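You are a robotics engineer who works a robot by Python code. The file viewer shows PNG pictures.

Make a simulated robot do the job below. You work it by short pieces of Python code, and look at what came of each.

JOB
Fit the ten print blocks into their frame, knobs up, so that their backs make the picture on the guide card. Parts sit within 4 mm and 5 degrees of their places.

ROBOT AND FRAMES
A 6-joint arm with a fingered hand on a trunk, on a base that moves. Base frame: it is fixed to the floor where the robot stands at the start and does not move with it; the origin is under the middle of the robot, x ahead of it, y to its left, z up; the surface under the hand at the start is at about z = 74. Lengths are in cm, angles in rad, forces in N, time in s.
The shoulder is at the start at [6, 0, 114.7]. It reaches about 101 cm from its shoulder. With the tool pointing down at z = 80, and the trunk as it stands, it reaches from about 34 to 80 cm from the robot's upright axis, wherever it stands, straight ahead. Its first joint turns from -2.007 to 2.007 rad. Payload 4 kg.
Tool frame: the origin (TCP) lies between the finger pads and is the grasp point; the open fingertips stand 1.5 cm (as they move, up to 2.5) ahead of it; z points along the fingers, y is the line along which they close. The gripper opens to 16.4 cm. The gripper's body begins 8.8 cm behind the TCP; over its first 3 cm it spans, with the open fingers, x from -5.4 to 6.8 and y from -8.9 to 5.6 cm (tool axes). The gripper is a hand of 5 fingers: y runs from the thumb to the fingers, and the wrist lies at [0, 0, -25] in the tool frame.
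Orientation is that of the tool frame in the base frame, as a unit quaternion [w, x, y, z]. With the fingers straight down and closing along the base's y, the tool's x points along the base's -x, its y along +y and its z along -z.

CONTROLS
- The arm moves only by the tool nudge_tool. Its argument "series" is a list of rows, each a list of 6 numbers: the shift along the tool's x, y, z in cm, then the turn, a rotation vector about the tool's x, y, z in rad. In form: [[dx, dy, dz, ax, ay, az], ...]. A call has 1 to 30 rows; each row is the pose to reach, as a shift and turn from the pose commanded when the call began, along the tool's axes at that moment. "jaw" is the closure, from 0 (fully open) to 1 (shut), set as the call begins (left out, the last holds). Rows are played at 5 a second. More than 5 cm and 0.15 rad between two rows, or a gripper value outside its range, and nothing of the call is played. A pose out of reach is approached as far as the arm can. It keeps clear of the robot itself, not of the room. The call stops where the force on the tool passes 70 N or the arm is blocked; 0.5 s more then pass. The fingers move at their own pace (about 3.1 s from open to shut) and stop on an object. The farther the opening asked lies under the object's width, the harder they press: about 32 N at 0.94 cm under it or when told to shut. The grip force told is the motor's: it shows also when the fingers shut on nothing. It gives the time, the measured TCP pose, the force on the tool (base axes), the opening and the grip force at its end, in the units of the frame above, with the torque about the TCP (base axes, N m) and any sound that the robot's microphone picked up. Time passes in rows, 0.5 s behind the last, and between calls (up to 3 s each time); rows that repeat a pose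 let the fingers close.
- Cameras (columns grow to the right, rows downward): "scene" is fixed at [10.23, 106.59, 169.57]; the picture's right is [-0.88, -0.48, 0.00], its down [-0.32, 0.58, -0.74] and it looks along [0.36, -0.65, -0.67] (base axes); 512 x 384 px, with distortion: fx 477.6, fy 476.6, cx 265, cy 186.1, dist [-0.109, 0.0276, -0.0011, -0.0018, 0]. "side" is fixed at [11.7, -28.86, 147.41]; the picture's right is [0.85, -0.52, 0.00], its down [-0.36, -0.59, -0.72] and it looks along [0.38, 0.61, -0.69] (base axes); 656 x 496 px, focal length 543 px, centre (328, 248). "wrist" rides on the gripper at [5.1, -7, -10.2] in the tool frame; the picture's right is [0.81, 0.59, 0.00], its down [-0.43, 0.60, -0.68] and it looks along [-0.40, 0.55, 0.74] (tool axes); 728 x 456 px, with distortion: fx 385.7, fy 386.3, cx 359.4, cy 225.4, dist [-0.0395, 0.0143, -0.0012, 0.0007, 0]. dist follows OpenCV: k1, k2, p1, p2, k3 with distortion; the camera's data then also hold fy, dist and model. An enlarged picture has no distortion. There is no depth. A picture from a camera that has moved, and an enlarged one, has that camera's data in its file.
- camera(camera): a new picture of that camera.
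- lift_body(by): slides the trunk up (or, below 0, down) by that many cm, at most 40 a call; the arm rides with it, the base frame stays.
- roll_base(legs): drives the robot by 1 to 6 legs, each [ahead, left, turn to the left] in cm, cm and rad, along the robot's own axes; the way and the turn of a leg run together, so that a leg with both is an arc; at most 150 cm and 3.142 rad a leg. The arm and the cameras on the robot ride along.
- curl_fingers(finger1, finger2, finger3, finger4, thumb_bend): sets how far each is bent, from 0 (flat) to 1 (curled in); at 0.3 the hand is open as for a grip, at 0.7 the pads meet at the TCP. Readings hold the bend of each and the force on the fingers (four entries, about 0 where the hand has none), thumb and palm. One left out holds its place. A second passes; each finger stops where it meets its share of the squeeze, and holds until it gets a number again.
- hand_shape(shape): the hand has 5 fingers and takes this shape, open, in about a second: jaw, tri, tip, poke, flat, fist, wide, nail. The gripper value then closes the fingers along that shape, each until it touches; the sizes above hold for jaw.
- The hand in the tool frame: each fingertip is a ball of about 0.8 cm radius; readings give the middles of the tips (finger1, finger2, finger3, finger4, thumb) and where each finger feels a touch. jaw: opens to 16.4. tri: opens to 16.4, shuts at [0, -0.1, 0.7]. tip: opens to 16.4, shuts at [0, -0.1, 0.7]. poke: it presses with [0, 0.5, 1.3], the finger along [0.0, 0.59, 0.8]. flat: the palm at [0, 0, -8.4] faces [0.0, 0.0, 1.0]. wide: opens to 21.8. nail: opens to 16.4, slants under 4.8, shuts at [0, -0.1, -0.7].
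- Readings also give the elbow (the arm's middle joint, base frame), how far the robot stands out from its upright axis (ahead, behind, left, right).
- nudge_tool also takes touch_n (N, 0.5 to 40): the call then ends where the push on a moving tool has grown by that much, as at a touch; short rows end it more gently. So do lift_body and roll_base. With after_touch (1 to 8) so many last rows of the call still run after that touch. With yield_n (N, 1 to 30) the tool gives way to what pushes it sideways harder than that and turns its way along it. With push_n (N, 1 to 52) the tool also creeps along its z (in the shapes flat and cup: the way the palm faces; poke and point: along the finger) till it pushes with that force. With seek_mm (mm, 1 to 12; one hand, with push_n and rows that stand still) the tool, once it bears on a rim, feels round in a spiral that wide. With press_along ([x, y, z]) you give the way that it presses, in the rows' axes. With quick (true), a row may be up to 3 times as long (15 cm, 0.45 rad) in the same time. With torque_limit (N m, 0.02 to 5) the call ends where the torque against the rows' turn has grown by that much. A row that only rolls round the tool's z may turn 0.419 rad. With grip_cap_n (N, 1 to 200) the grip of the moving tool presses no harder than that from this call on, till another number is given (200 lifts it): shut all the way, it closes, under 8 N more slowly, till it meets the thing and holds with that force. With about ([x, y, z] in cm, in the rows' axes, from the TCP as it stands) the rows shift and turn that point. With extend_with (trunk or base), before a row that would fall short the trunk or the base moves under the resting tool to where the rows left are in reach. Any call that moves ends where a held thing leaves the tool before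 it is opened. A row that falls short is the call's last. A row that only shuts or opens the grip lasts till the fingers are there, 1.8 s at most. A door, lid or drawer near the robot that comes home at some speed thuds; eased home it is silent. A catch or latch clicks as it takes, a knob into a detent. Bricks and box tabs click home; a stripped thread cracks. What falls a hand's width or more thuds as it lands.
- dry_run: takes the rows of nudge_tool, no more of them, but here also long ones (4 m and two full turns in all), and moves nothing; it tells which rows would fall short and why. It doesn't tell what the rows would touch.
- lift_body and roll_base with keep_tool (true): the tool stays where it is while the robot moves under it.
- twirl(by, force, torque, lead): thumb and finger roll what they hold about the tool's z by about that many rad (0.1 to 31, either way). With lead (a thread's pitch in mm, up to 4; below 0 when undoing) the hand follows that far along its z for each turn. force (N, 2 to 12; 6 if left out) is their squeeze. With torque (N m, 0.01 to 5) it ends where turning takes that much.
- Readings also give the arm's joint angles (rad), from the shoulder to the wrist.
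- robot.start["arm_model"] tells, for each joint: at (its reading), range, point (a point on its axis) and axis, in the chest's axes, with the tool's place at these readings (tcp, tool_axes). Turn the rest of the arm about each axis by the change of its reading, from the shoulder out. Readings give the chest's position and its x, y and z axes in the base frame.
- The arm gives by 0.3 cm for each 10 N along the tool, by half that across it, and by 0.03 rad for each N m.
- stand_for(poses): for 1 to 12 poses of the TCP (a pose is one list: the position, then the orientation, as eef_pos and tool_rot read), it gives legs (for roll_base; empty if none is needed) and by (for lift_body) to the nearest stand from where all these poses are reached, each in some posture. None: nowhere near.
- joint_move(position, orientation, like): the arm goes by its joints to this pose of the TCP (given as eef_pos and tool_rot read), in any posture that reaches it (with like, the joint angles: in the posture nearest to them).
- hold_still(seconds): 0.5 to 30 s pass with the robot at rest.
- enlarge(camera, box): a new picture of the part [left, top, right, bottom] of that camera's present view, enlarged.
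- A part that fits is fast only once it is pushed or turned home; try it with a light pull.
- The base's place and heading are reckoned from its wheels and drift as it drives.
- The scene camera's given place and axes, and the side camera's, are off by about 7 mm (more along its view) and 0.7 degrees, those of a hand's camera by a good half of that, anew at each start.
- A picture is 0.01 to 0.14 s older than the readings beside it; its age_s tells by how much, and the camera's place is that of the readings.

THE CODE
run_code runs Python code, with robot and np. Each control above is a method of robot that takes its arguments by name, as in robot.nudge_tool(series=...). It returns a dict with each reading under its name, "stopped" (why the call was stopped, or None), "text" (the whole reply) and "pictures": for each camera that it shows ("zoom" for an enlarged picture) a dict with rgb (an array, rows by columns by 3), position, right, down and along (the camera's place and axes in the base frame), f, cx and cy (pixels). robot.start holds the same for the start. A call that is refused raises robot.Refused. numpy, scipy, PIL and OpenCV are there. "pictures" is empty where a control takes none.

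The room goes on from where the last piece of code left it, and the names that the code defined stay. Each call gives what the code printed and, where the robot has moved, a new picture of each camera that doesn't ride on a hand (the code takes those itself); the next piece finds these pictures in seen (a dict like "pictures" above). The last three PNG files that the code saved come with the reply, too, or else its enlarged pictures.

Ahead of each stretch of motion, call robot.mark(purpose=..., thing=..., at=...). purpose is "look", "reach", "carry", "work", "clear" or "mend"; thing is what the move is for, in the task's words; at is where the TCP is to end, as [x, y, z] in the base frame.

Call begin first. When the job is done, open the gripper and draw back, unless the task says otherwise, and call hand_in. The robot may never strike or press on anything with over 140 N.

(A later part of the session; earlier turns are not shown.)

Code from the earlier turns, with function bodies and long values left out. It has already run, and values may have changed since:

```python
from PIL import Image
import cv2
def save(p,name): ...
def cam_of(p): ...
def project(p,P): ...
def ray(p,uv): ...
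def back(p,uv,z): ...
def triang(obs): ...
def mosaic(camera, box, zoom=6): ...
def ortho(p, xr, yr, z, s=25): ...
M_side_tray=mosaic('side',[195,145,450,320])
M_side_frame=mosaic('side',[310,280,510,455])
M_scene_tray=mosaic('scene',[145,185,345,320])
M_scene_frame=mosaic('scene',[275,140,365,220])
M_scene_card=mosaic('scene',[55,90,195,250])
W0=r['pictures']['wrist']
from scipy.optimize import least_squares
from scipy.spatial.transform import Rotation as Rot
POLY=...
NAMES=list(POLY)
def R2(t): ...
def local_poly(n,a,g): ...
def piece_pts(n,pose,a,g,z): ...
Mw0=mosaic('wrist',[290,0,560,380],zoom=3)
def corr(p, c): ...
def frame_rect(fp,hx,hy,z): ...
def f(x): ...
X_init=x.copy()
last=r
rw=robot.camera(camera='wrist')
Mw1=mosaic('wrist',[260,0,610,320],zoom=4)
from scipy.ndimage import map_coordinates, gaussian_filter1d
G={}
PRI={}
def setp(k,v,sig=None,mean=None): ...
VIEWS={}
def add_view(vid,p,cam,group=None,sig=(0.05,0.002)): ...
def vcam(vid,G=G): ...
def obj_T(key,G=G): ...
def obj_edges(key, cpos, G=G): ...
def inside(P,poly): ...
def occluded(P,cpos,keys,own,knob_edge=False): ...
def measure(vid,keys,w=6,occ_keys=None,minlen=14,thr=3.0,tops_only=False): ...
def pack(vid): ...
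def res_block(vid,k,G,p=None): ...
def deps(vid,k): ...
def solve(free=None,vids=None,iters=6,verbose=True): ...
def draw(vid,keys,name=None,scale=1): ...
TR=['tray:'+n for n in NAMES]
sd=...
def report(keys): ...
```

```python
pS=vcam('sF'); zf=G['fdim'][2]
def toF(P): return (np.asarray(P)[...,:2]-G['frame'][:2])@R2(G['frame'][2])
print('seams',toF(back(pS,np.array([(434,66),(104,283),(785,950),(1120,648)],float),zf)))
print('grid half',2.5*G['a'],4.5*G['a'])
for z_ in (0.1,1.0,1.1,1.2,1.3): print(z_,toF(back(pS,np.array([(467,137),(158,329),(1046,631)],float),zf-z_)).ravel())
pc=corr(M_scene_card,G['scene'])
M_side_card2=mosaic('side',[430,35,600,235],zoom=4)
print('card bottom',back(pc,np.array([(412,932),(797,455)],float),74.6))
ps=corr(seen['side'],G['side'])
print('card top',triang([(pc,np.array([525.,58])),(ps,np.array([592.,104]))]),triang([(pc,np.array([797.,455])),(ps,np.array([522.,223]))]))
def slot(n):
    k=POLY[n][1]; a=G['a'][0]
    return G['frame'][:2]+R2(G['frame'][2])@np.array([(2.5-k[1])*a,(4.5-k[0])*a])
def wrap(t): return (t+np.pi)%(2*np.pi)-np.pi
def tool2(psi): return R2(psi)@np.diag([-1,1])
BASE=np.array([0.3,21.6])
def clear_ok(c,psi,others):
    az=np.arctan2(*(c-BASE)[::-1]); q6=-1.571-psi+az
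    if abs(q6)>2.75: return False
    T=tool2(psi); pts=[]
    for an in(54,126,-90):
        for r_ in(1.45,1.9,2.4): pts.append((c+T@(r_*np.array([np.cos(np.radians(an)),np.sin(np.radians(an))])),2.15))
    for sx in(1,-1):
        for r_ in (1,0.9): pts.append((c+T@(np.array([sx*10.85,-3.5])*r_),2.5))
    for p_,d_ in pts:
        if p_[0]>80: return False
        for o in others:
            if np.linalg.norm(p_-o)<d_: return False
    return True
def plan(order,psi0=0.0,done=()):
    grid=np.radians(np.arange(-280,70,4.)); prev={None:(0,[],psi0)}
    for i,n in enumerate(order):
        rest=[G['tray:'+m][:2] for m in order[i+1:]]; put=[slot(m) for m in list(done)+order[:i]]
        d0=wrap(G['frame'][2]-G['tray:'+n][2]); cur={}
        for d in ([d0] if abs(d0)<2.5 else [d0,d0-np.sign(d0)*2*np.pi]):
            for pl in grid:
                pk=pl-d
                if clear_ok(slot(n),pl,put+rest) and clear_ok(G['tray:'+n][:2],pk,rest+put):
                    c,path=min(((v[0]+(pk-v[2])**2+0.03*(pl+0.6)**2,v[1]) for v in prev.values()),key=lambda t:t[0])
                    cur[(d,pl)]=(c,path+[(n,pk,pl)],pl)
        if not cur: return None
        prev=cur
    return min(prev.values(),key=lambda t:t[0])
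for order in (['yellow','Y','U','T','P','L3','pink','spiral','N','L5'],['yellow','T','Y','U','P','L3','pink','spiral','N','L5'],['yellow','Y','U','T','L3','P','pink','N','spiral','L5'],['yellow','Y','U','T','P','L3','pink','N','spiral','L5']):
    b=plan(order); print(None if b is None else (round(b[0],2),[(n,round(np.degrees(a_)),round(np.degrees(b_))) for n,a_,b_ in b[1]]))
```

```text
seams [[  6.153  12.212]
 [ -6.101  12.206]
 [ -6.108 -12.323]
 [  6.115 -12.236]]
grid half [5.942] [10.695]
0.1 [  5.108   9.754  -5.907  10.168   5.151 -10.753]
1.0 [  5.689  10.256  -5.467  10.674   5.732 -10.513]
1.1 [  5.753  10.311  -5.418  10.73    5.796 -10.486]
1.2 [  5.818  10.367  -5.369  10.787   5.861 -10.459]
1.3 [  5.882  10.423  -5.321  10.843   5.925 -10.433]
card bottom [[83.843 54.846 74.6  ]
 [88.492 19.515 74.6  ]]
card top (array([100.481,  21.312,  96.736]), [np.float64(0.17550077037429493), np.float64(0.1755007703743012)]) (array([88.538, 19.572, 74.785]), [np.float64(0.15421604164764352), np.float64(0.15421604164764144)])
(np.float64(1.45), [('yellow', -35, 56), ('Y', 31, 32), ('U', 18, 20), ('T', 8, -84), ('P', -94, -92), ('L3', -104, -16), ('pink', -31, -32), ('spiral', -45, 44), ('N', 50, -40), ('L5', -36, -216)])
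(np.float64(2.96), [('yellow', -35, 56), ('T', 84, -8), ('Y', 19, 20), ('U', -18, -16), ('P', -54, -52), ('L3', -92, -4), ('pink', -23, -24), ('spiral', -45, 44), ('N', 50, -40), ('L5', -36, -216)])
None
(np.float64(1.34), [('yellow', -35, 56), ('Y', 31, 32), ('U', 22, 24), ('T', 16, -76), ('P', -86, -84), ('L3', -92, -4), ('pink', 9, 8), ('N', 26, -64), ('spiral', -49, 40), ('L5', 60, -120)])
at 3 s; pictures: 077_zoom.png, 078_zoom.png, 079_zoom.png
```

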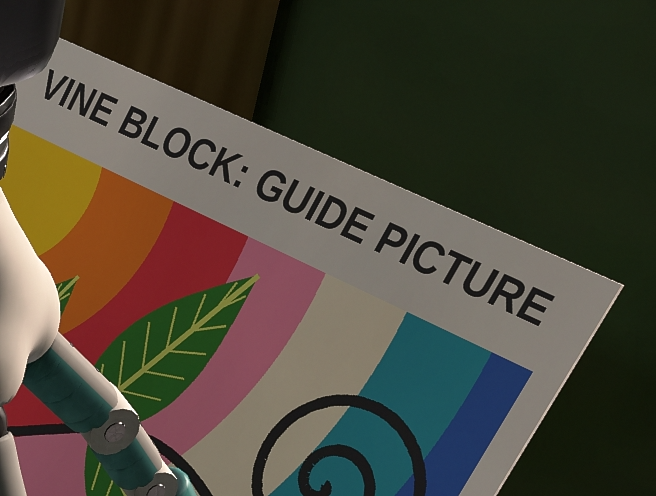

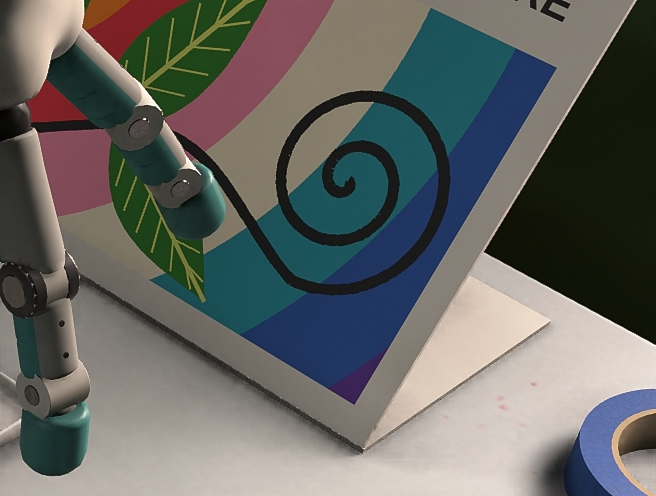

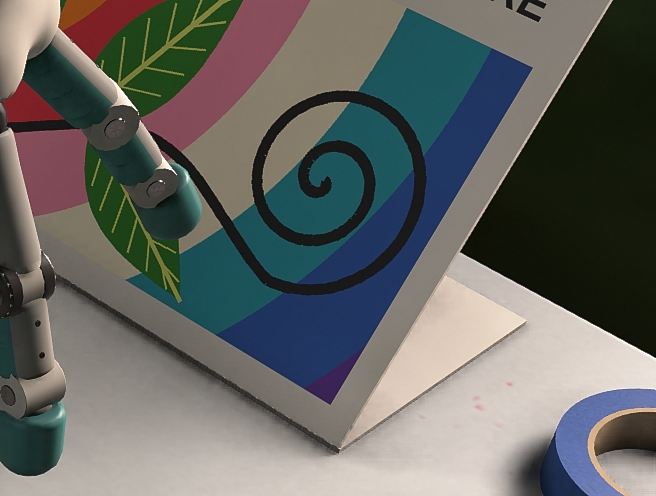

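```python
ORDER=['yellow','Y','U','T','P','L3','pink','N','spiral','L5']
PLAN={n:(a_,b_) for n,a_,b_ in plan(ORDER)[1]}
def Rq(q): return Rot.from_quat([q[1],q[2],q[3],q[0]]).as_matrix()
RD=np.diag([-1.,1,-1])
def Rpsi(psi): return Rot.from_rotvec([0,0,psi]).as_matrix()@RD
def yaw_of(R): M=R@RD; return np.arctan2(M[1,0]-M[0,1],M[0,0]+M[1,1])
def cur():
    return np.array(last['eef_pos'],float),Rq(last['tool_rot'])
def make_rows(pts,dpsi=0.0,tilt=None,vmax=3.6,wmax=0.135,rnd=2.0,turn=(0,1),nmin=3):
    # smooth path from the present pose through pts (base frame), turning by dpsi about the vertical on the way
    p0,R0=cur(); Pp=np.vstack([p0]+[np.array(p,float) for p in pts]); D=[Pp[0]]
    for i in range(1,len(Pp)-1):
        l0,l1=np.linalg.norm(Pp[i]-Pp[i-1]),np.linalg.norm(Pp[i+1]-Pp[i]); r0=min(rnd,l0*0.5); r1=min(rnd*2,l1*0.5)
        if l0>l1: r0=min(rnd*2,l0*0.5); r1=min(rnd,l1*0.5)
        A=Pp[i]+(Pp[i-1]-Pp[i])*r0/l0; B=Pp[i]+(Pp[i+1]-Pp[i])*r1/l1
        for t in np.linspace(0,1,12): D.append((1-t)**2*A+2*t*(1-t)*Pp[i]+t*t*B)
    D.append(Pp[-1]); D=np.array(D); s=np.r_[0,np.cumsum(np.linalg.norm(np.diff(D,axis=0),axis=1)+1e-9)]
    ss=np.linspace(0,s[-1],400); D=np.stack([np.interp(ss,s,D[:,i]) for i in range(3)],1)
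    u=np.clip((ss/s[-1]-turn[0])/(turn[1]-turn[0]),0,1)
    ds=np.diff(ss); v=vmax*np.minimum(1,np.sqrt((np.minimum(ss,s[-1]-ss)[1:]+0.25)/7.0))
    T=np.r_[0,np.cumsum(np.maximum(ds/v,abs(np.diff(u)*dpsi)/wmax))]
    N=max(nmin,int(np.ceil(T[-1]))); rows=[]
    for t in np.linspace(0,T[-1],N+1)[1:]:
        p=np.array([np.interp(t,T,D[:,i]) for i in range(3)]); uu=np.interp(t,T,u)
        Rw=Rot.from_rotvec([0,0,dpsi*uu]).as_matrix()
        if tilt is not None: Rw=Rot.from_rotvec(np.array(tilt)*t/T[-1]).as_matrix()@Rw
        rv=R0.T@Rot.from_matrix(Rw).as_rotvec()
        if abs(dpsi*uu)>3.1 and np.dot(R0@rv,[0,0,dpsi])<0: rv=rv*(1-2*np.pi/np.linalg.norm(rv))
        rows.append([float(x) for x in np.r_[R0.T@(p-p0),rv]])
    return rows
def run(rows,**kw):
    global last
    last=robot.nudge_tool(series=rows,**kw); r=last
    print('rows',len(rows),'t',r['t'],'pos',r['eef_pos'],'yaw %.2f'%np.degrees(yaw_of(Rq(r['tool_rot']))),'zaxis',Rq(r['tool_rot'])[:,2],'F',r['force'],'w',r['grip_width'],'ff',r['finger_force'],'stopped',r['stopped'])
    return r
PSI=0.0
def psi_now():
    return PSI+wrap(yaw_of(cur()[1])-PSI)
def level_tilt(dpsi):
    zax=Rot.from_rotvec([0,0,dpsi]).as_matrix()@cur()[1][:,2]
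    return np.cross(zax,[0,0,-1.])
n='yellow'; k=G['tray:'+n]; tgt=[k[0],k[1],83.0]
dpsi=PLAN[n][0]-psi_now()
rows=make_rows([[k[0],k[1],86.5],tgt],dpsi,turn=(0,0.85))
print(robot.dry_run(series=rows)['text'])
robot.mark(purpose='reach',thing='yellow print block',at=[float(x) for x in tgt])
r=run(rows,jaw=0.8); PSI=PLAN[n][0]; print(r['text'])
Wp=robot.camera(camera='wrist')['pictures']['wrist']; save(Wp,'a.png'); print(cam_of(Wp))
```

```text
every row is in reach
fingertips at the last pose, as now bent (base frame): [[29.1, 36.8, 83.8], [39.8, 42.5, 82.4], [48.5, 36.4, 82.3], [46.8, 24.4, 83.7], [34.8, 26.1, 82.3]]
rows 11 t 6.5 pos [40.04, 33.38, 83.21] yaw -35.17 zaxis [-0.004 -0.001 -1.   ] F [0.4, 0.7, 0.1] w 3.31 ff 0.1 stopped None
t: 6.5
eef_pos: [40.04, 33.38, 83.21]
tool_rot: [-0.002, 0.302, 0.953, -0.001]
force: [0.4, 0.7, 0.1]
ft_torque: [0.03, 0.01, 0.03]
grip_width: 3.31
finger_force: 0.1
shape: tri
bend: [0.0, 0.62, 0.63, 0.0, 0.62]
finger forces: [0.0, 0.0, 0.1, 0.0, 0.1, 0.1]
fingertips: [[11.1, -3.61, -0.9], [1.46, 1.89, 0.64], [-1.36, 1.91, 0.64], [-11.16, -3.58, -1.03], [-0.02, -2.47, 0.78]]
joint angles: [-0.335, 0.44, 0.0, 2.354, 0.003, 0.351, -0.63]
elbow: [23.76, 27.69, 144.89]
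joints allow a turn about the tool's z of: [3.665, -2.269]
trunk travel left (down, up): [-67.5, 31.5]
robot x, y, heading: [0.43, 22.13, -0.002]
stands out: [48.4, 30.8, 30.8, 30.8]
chest position: [0.28, 21.69, 114.63]
chest axes: [[1.0, -0.0049, -0.001], [0.0049, 1.0, -0.0013], [0.001, 0.0013, 1.0]]
{'position': array([31.9 , 30.5 , 93.36]), 'right': array([-0.323,  0.946,  0.002]), 'down': array([0.701, 0.238, 0.672]), 'along': array([ 0.635,  0.219, -0.741]), 'f': 385.7, 'cx': 359.4, 'cy': 225.4, 'fy': 386.3, 'dist': array([-0.04 ,  0.014, -0.001,  0.001,  0.   ]), 'model': 'radial', 'age_s': 0.023}
at 6 s; pictures: scene, side, a.png
```

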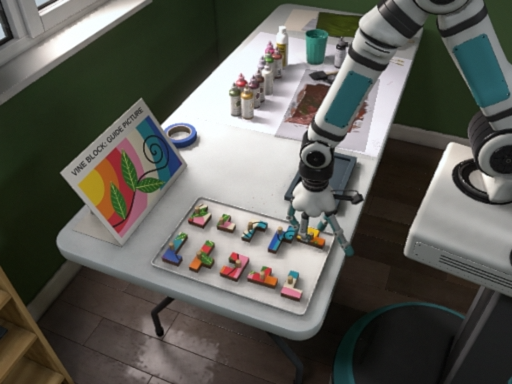

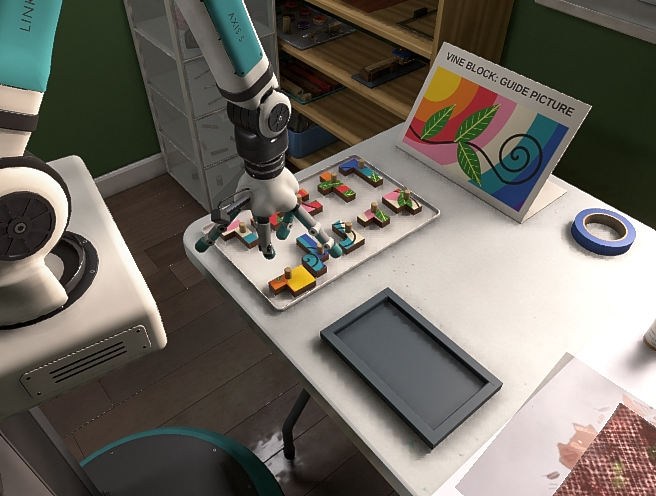

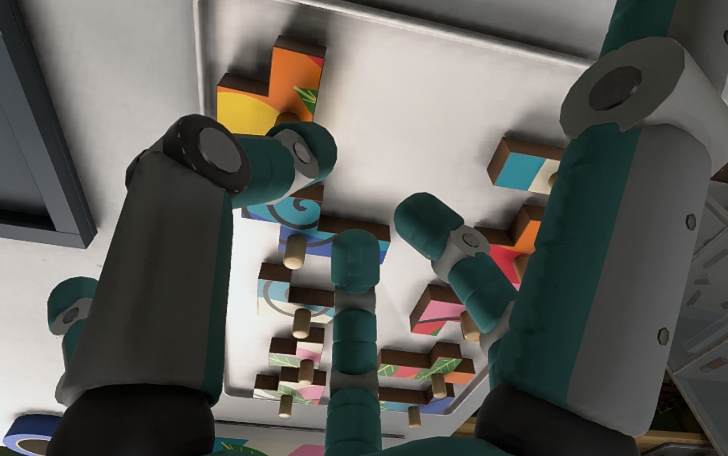

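```python
Ms2=mosaic('side',[195,145,450,320]); add_view('s2',Ms2,'side'); draw('s2',TR,'a.png')
Mw2=mosaic('wrist',[0,0,728,456],zoom=2.5); add_view('w2',Mw2,'wrist'); draw('w2',TR+['frame'],'b.png',scale=0.8); print(Mw2['rgb'].shape)
Mc2=mosaic('scene',[145,185,345,320]); add_view('c2',Mc2,'scene'); draw('c2',TR,'c.png')
```

```text
(1135, 1822, 3)
at 6 s; pictures: a.png, b.png, c.png
```

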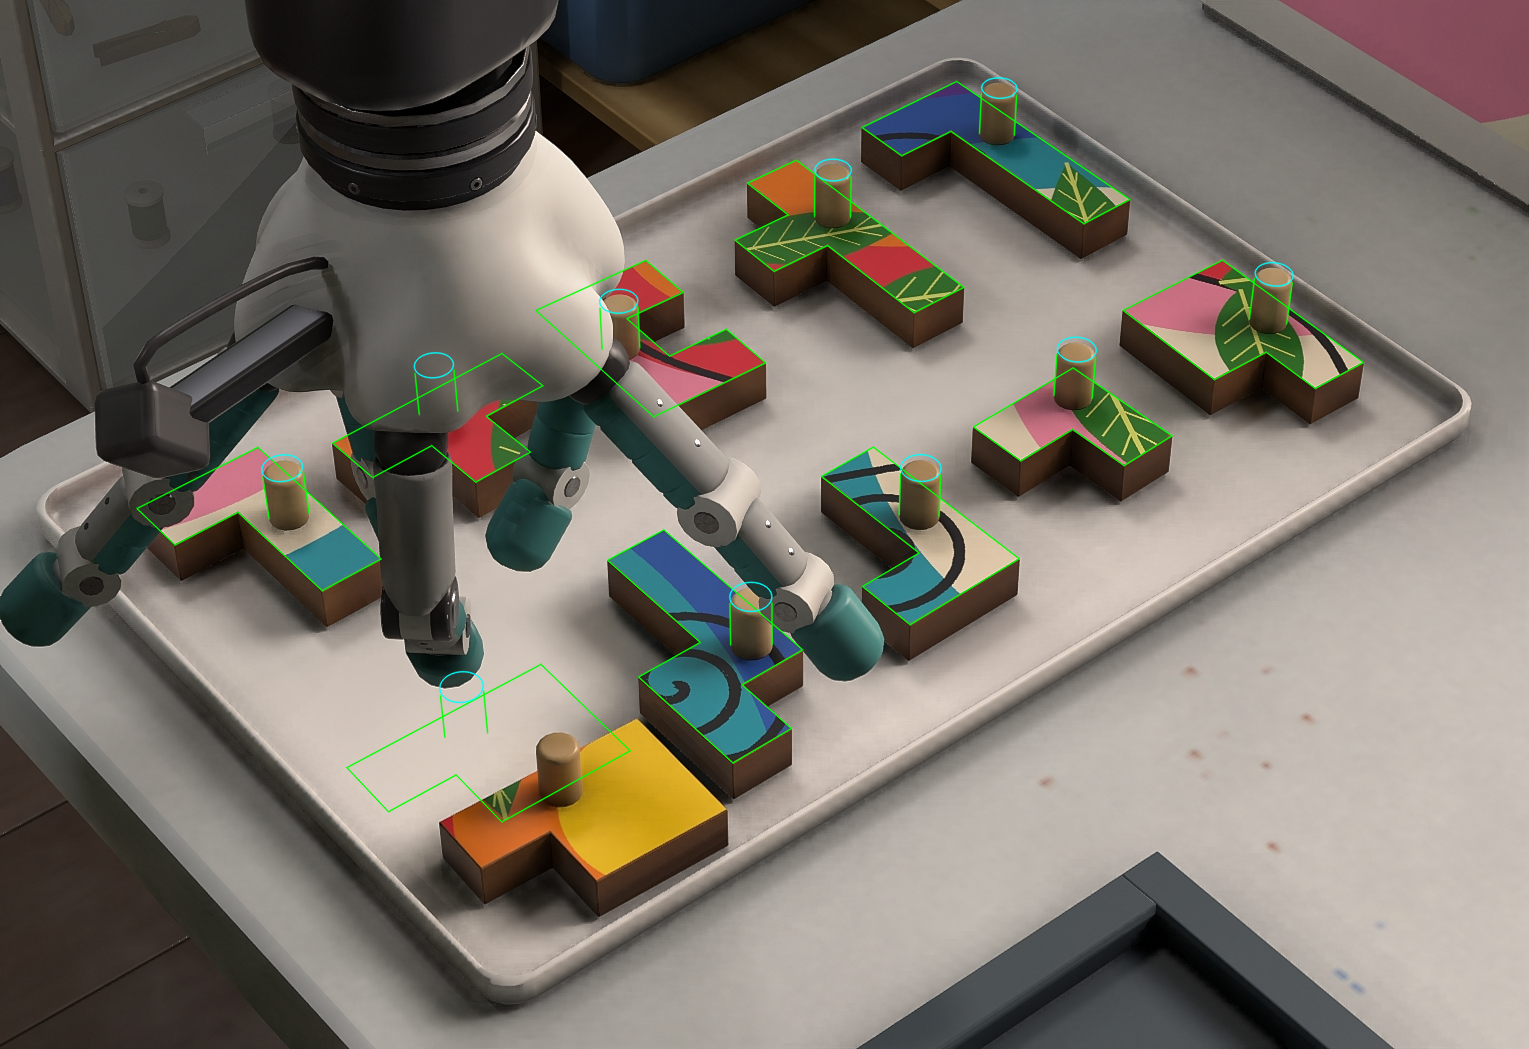

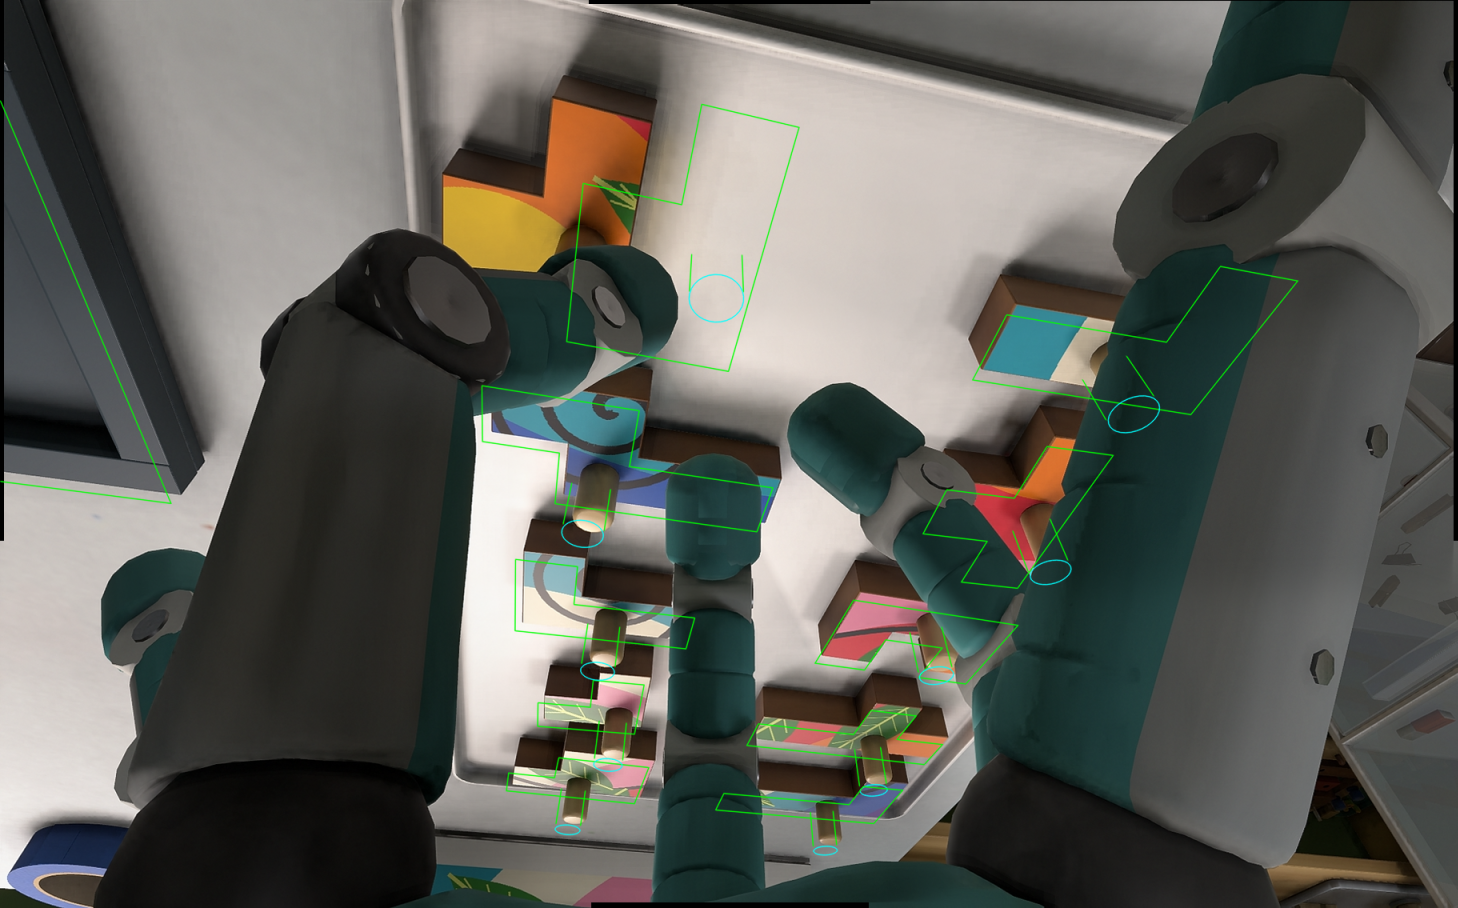

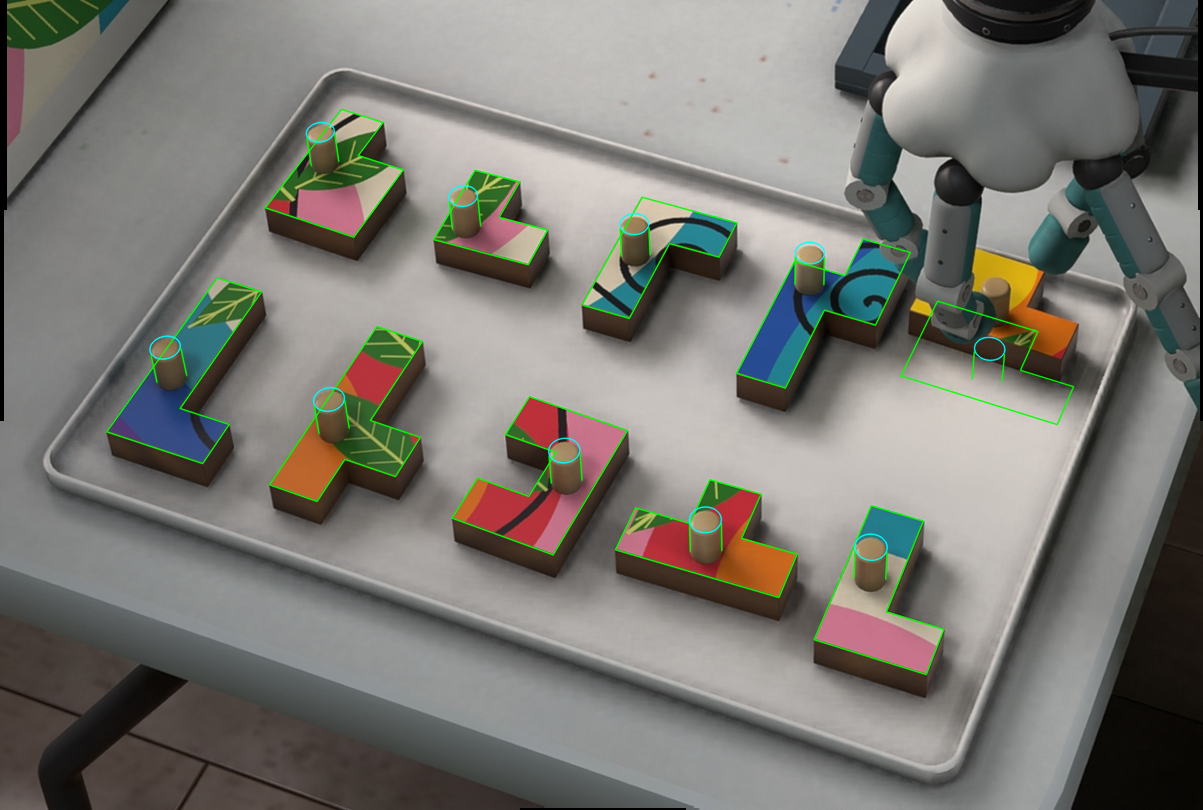

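```python
def rekey(old,new):
    G[new]=G[old].copy(); PRI[new]=PRI[old]
    for vid,v in VIEWS.items():
        for o in v['obs']:
            if o['key']==old: o['key']=new
        pack(vid)
rekey('tray:yellow','tray:yellow:old')
kb=back(vcam('s2'),np.array([560.,790]),G['zt'][0]); setp('tray:yellow',[kb[0],kb[1],G['tray:yellow:old'][2]],[3,3,.3])
def norm_poly(p,poly,s=1): return (np.array(poly,float)/s-[p['cx'],p['cy']])/p['f']
MASK_PRE=[norm_poly(Mw2,q,0.8) for q in (
[(95,930),(100,870),(130,805),(112,780),(130,720),(100,650),(98,590),(130,545),(205,542),(265,385),(255,350),(275,305),(335,270),(365,228),(425,224),(475,262),(540,265),(575,240),(640,240),(684,285),(680,330),(645,367),(560,404),(480,422),(457,770),(442,930)],
[(648,930),(660,740),(666,570),(660,490),(690,448),(740,448),(768,490),(762,580),(767,760),(772,865),(850,855),(950,865),(950,930)],
[(783,430),(798,386),(850,376),(925,428),(950,448),(982,490),(1025,555),(1072,450),(1116,280),(1108,220),(1138,160),(1198,110),(1232,-20),(1490,-20),(1490,930),(945,930),(946,820),(973,770),(953,680),(888,560),(853,517),(808,492)])]
def set_mask(vid,M):
    p=VIEWS[vid]['p']; VIEWS[vid]['masks']=[q*p['f']+[p['cx'],p['cy']] for q in M]
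set_mask('w2',MASK_PRE)
measure('s2',['tray:yellow'],w=10); solve(free=['tray:yellow'],vids=['s2']); measure('s2',['tray:yellow'],w=3); solve(free=['tray:yellow'],vids=['s2'])
# pre-align the wrist view on a few picked corners
def prealign(vid,pairs):
    k=VIEWS[vid]['group']
    def f(c):
        G[k]=c; p=vcam(vid)
        return np.r_[np.concatenate([project(p,P)-uv for P,uv in pairs])/2,c/([.3]*3+[.01]*3)]
    s=least_squares(f,G[k].copy()); G[k]=s.x; print('prealign',s.x)
Ey=obj_edges('tray:yellow',np.zeros(3)+100); Ep=obj_edges('tray:pink',np.zeros(3)+100); Fr=frame_rect(G['frame'],*G['fdim']); En=obj_edges('tray:N',np.zeros(3)+100)
prealign('w2',[(Ey[1,0],np.array([443,172])/.8),(Ey[3,0],np.array([553,96])/.8),(Ey[4,0],np.array([652,120])/.8),(Ep[1,0],np.array([982,369])/.8),(Ep[2,0],np.array([1015,305])/.8),(Fr[0],np.array([181,493])/.8)])
measure('w2',TR+['frame'],w=8); sd=solve(); measure('w2',TR+['frame'],w=4); sd=solve()
report(['side','scene','wrist','v:w0','v:w1','v:w2','a','g','h','rk','zt','frame','fdim','tray:yellow','tray:yellow:old'])
draw('w2',TR+['frame'],'b.png',scale=0.8)
```

```text
n 28 med 0.35 >3: 0
n 28 med 0.39 >3: 0
prealign [-0.258  0.307 -0.07  -0.    -0.001 -0.002]
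n 1304 med 0.38 >3: 17
n 1306 med 0.37 >3: 8
side [ 0.719 -0.053  0.599 -0.006  0.006  0.003] [0.237 0.218 0.322 0.    0.002 0.002]
scene [-0.694  0.767 -0.616 -0.004 -0.013  0.004] [0.247 0.222 0.356 0.001 0.002 0.002]
wrist [ 0.352 -0.048 -0.571 -0.005  0.001 -0.005] [0.139 0.203 0.229 0.001 0.002 0.002]
v:w0 [-0.144 -0.119 -0.049  0.001 -0.001 -0.   ] [0.079 0.06  0.07  0.001 0.001 0.001]
v:w1 [ 0.034 -0.018  0.012  0.     0.001 -0.001] [0.046 0.044 0.043 0.001 0.001 0.001]
v:w2 [-0.008  0.03  -0.015 -0.001 -0.     0.   ] [0.048 0.046 0.046 0.001 0.001 0.001]
a [2.393] [0.006]
g [0.067] [0.002]
h [1.595] [0.005]
rk [0.642] [0.002]
zt [76.151] [0.275]
frame [49.032  5.963  0.131] [0.147 0.145 0.002]
fdim [ 7.606 12.398 76.024] [0.02  0.033 0.275]
tray:yellow [41.298 30.362 -1.483] [0.135 0.127 0.003]
tray:yellow:old [39.971 33.829 -1.46 ] [0.136 0.128 0.003]
at 6 s; pictures: b.png
```

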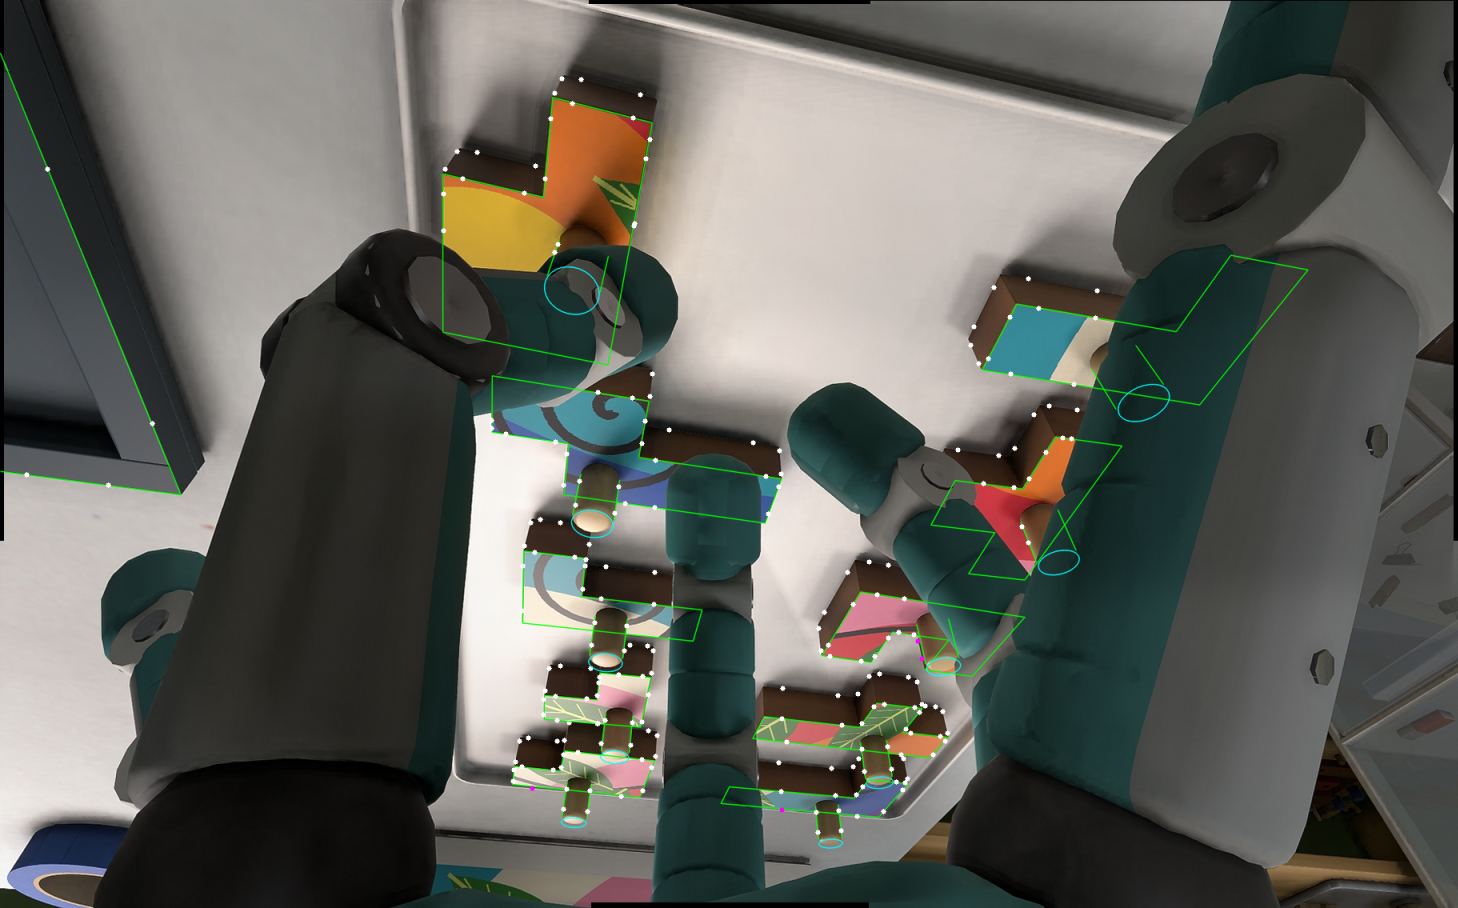

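```python
PRI['a']=(np.array([2.4]),np.array([0.003])); sd=solve(); report(['wrist','a','g','h','zt','frame','fdim','tray:yellow'])
def tips_world(r=None):
    r=r or last; return np.array(r['eef_pos'])+np.array(r['fingertips'])@Rq(r['tool_rot']).T
def draw_tips(vid,im):
    p=vcam(vid)
    for T in tips_world():
        uv=project(p,T); d=(T-p['position'])@p['along']
        cv2.circle(im,tuple(int(x) for x in uv),int(p['f']*0.8/d),(255,255,0),1,cv2.LINE_AA); cv2.circle(im,tuple(int(x) for x in uv),2,(255,0,0),-1)
    return im
Image.fromarray(cv2.resize(draw_tips('s2',draw('s2',[]))[380:760,0:950],None,fx=1.5,fy=1.5)).save('a.png')
Image.fromarray(draw_tips('w2',draw('w2',[]))[200:900,50:1350]).save('b.png')
Image.fromarray(cv2.resize(draw_tips('c2',draw('c2',[]))[120:460,800:1203],None,fx=2.5,fy=2.5)).save('c.png')
print(tips_world())
```

```text
n 1306 med 0.37 >3: 7
wrist [ 0.359 -0.116 -0.636 -0.005  0.001 -0.005] [0.139 0.192 0.22  0.001 0.002 0.002]
a [2.399] [0.003]
g [0.067] [0.001]
h [1.598] [0.004]
zt [76.09] [0.268]
frame [48.98   5.889  0.131] [0.137 0.125 0.002]
fdim [ 7.624 12.426 75.964] [0.01  0.016 0.268]
tray:yellow [41.229 30.344 -1.483] [0.116 0.126 0.003]
[[28.891 36.823 84.157]
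 [39.932 35.765 82.569]
 [42.249 34.158 82.56 ]
 [47.106 24.027 84.215]
 [38.63  31.349 82.438]]
at 6 s; pictures: a.png, b.png, c.png
```

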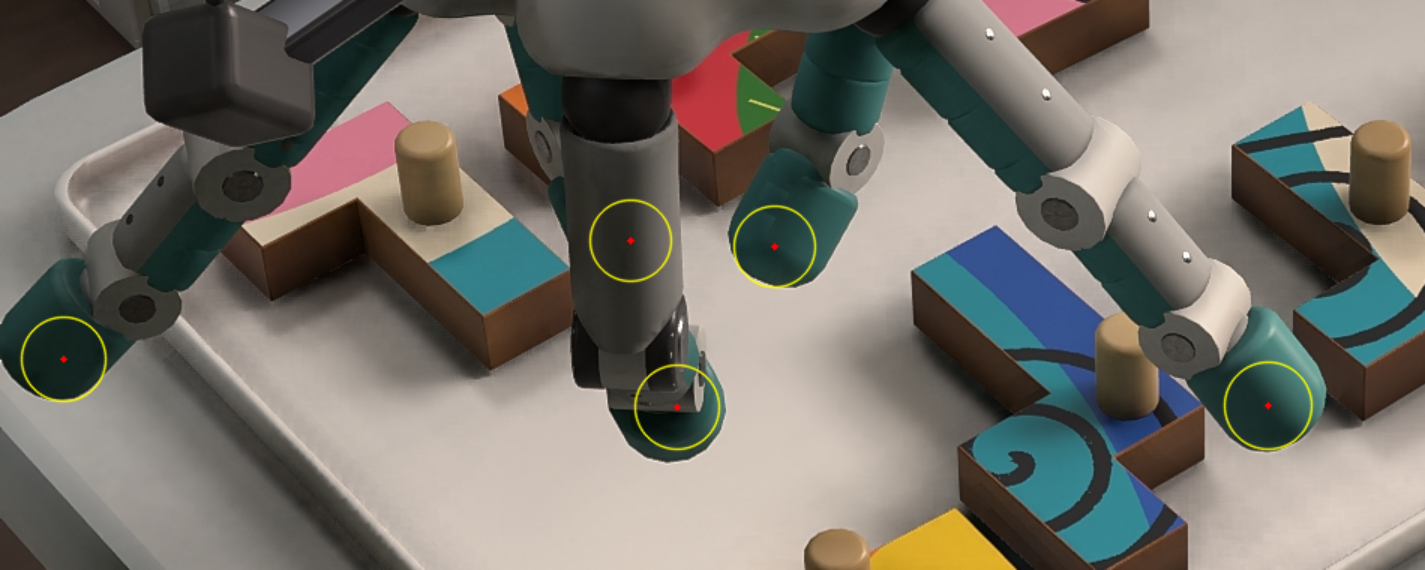

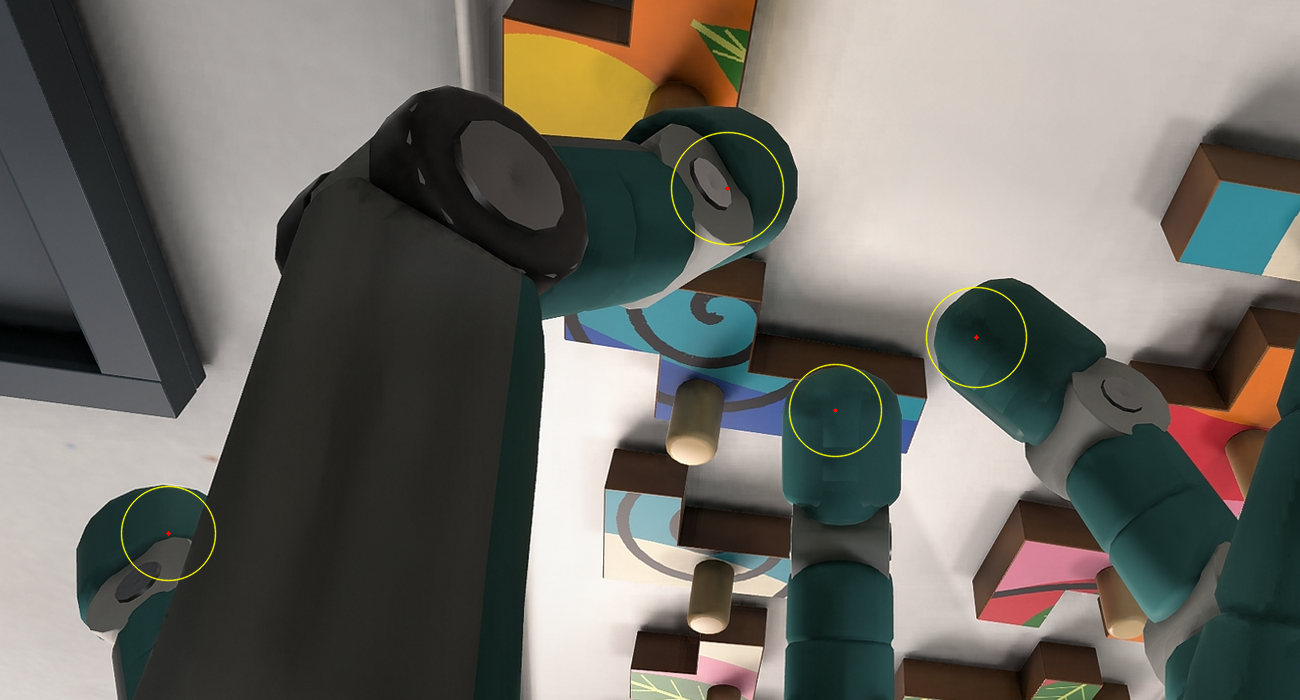

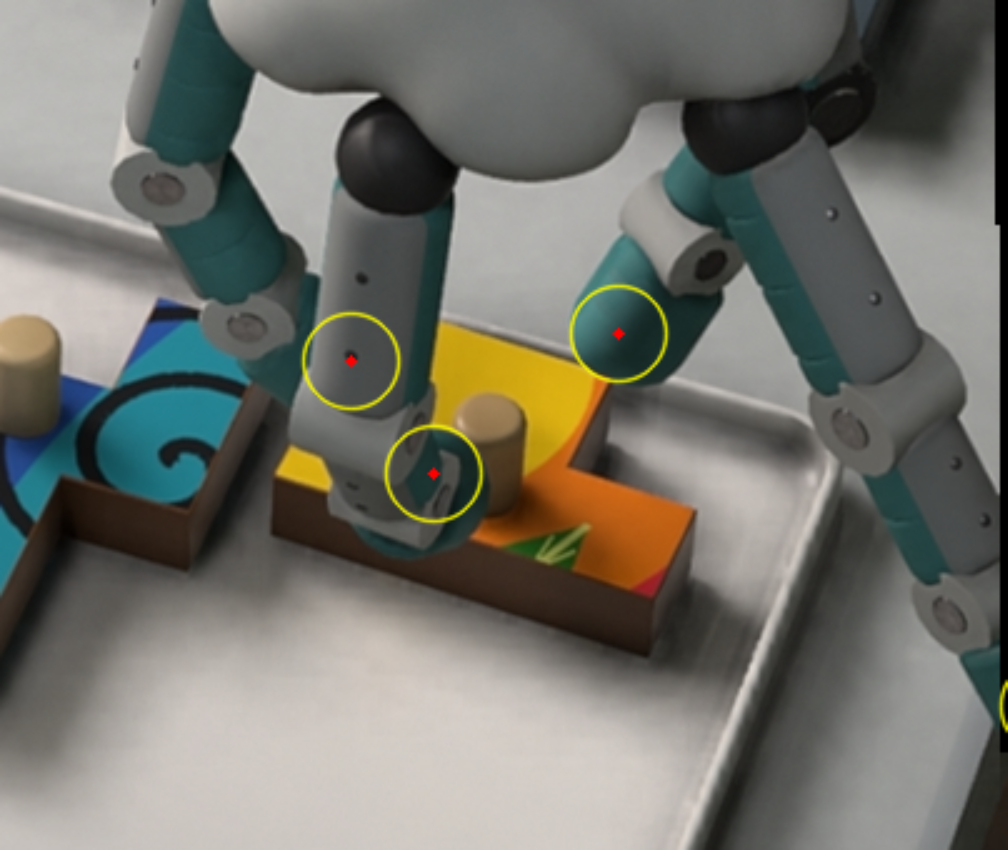

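```python
def Bof(p):
    B=np.stack([p['right'],p['down'],p['along']],1).astype(float); U,_,Vt=np.linalg.svd(B); return U@Vt
LOG=[]
def log_cam(r,p):
    R=Rq(r['tool_rot']); LOG.append((R.T@(np.array(p['position'])-r['eef_pos']),R.T@Bof(p)))
log_cam(robot.start,W0); log_cam(last,Wp)
for l in LOG: print(l[0],l[1].T.ravel())
n='yellow'; k=G['tray:'+n]; ZG=G['zt'][0]+1.9
print(clear_ok(k[:2],PSI,[G['tray:'+m][:2] for m in ORDER[1:]]))
robot.mark(purpose='reach',thing='yellow print block',at=[float(k[0]),float(k[1]),float(ZG)])
rows=make_rows([[k[0],k[1],81.0],[k[0],k[1],ZG]],0,tilt=level_tilt(0),rnd=0.8,vmax=3.0); r=run(rows)
Wq=robot.camera(camera='wrist')['pictures']['wrist']; log_cam(last,Wq); save(Wq,'a.png')
r=run([[0]*6]*4,jaw=1.0,grip_cap_n=12); print(r['text'])
Wq=robot.camera(camera='wrist')['pictures']['wrist']; log_cam(last,Wq)
Mw3=mosaic('wrist',[0,0,728,456],zoom=2.5); add_view('w3',Mw3,'wrist'); draw('w3',TR+['frame'],'b.png',scale=0.8)
for l in LOG: print(l[0],l[1].T.ravel())
```

```text
[  5.001  -6.88  -10.26 ] [ 0.809  0.587  0.001 -0.431  0.595 -0.678 -0.399  0.548  0.735]
[  5.028  -7.074 -10.112] [ 0.809  0.587 -0.001 -0.434  0.596 -0.675 -0.396  0.547  0.738]
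True
rows 5 t 7.9 pos [41.17, 30.3, 78.06] yaw -35.17 zaxis [-0.003  0.003 -1.   ] F [-0.9, -0.4, -0.7] w 3.35 ff 0.1 stopped None
rows 4 t 10.0 pos [41.22, 30.25, 78.03] yaw -35.17 zaxis [-0.003  0.003 -1.   ] F [0.0, 0.2, 0.5] w 0.81 ff 8.6 stopped None
t: 10.0
eef_pos: [41.22, 30.25, 78.03]
tool_rot: [-0.002, 0.302, 0.953, 0.001]
force: [0.0, 0.2, 0.5]
mean force: [0.06, -0.02, 0.11]
ft_torque: [-0.02, -0.02, 0.03]
grip_width: 0.81
finger_force: 8.6
shape: tri
bend: [0.17, 0.68, 0.67, 0.16, 0.68]
finger forces: [0.0, 3.7, 6.1, 0.0, 8.3, 0.0]
fingertips: [[10.01, -3.33, -0.05], [0.77, 0.98, 0.57], [-0.81, 1.16, 0.73], [-10.07, -3.25, -0.11], [-0.05, -1.11, 0.52]]
touch: [-, [0.23, 0.66, 0.59], [-0.48, 0.62, 0.71], -, [-0.13, -0.65, 0.62]]
joint angles: [-0.243, 0.602, 0.0, 2.314, 0.016, 0.225, -0.733]
elbow: [28.64, 26.98, 141.65]
joints allow a turn about the tool's z of: [3.665, -2.269]
trunk travel left (down, up): [-67.5, 31.5]
robot x, y, heading: [0.43, 22.13, -0.002]
stands out: [48.8, 30.8, 30.8, 30.8]
chest position: [0.3, 21.68, 114.63]
chest axes: [[1.0, -0.0049, -0.0012], [0.0049, 1.0, -0.0012], [0.0013, 0.0012, 1.0]]
[  5.001  -6.88  -10.26 ] [ 0.809  0.587  0.001 -0.431  0.595 -0.678 -0.399  0.548  0.735]
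[  5.028  -7.074 -10.112] [ 0.809  0.587 -0.001 -0.434  0.596 -0.675 -0.396  0.547  0.738]
[  5.2    -7.051 -10.002] [ 0.809  0.588  0.002 -0.431  0.595 -0.679 -0.4    0.548  0.735]
[ 5.208 -7.057 -9.982] [ 0.809  0.588  0.002 -0.431  0.594 -0.679 -0.401  0.548  0.734]
at 10 s; pictures: scene, side, a.png, b.png
```

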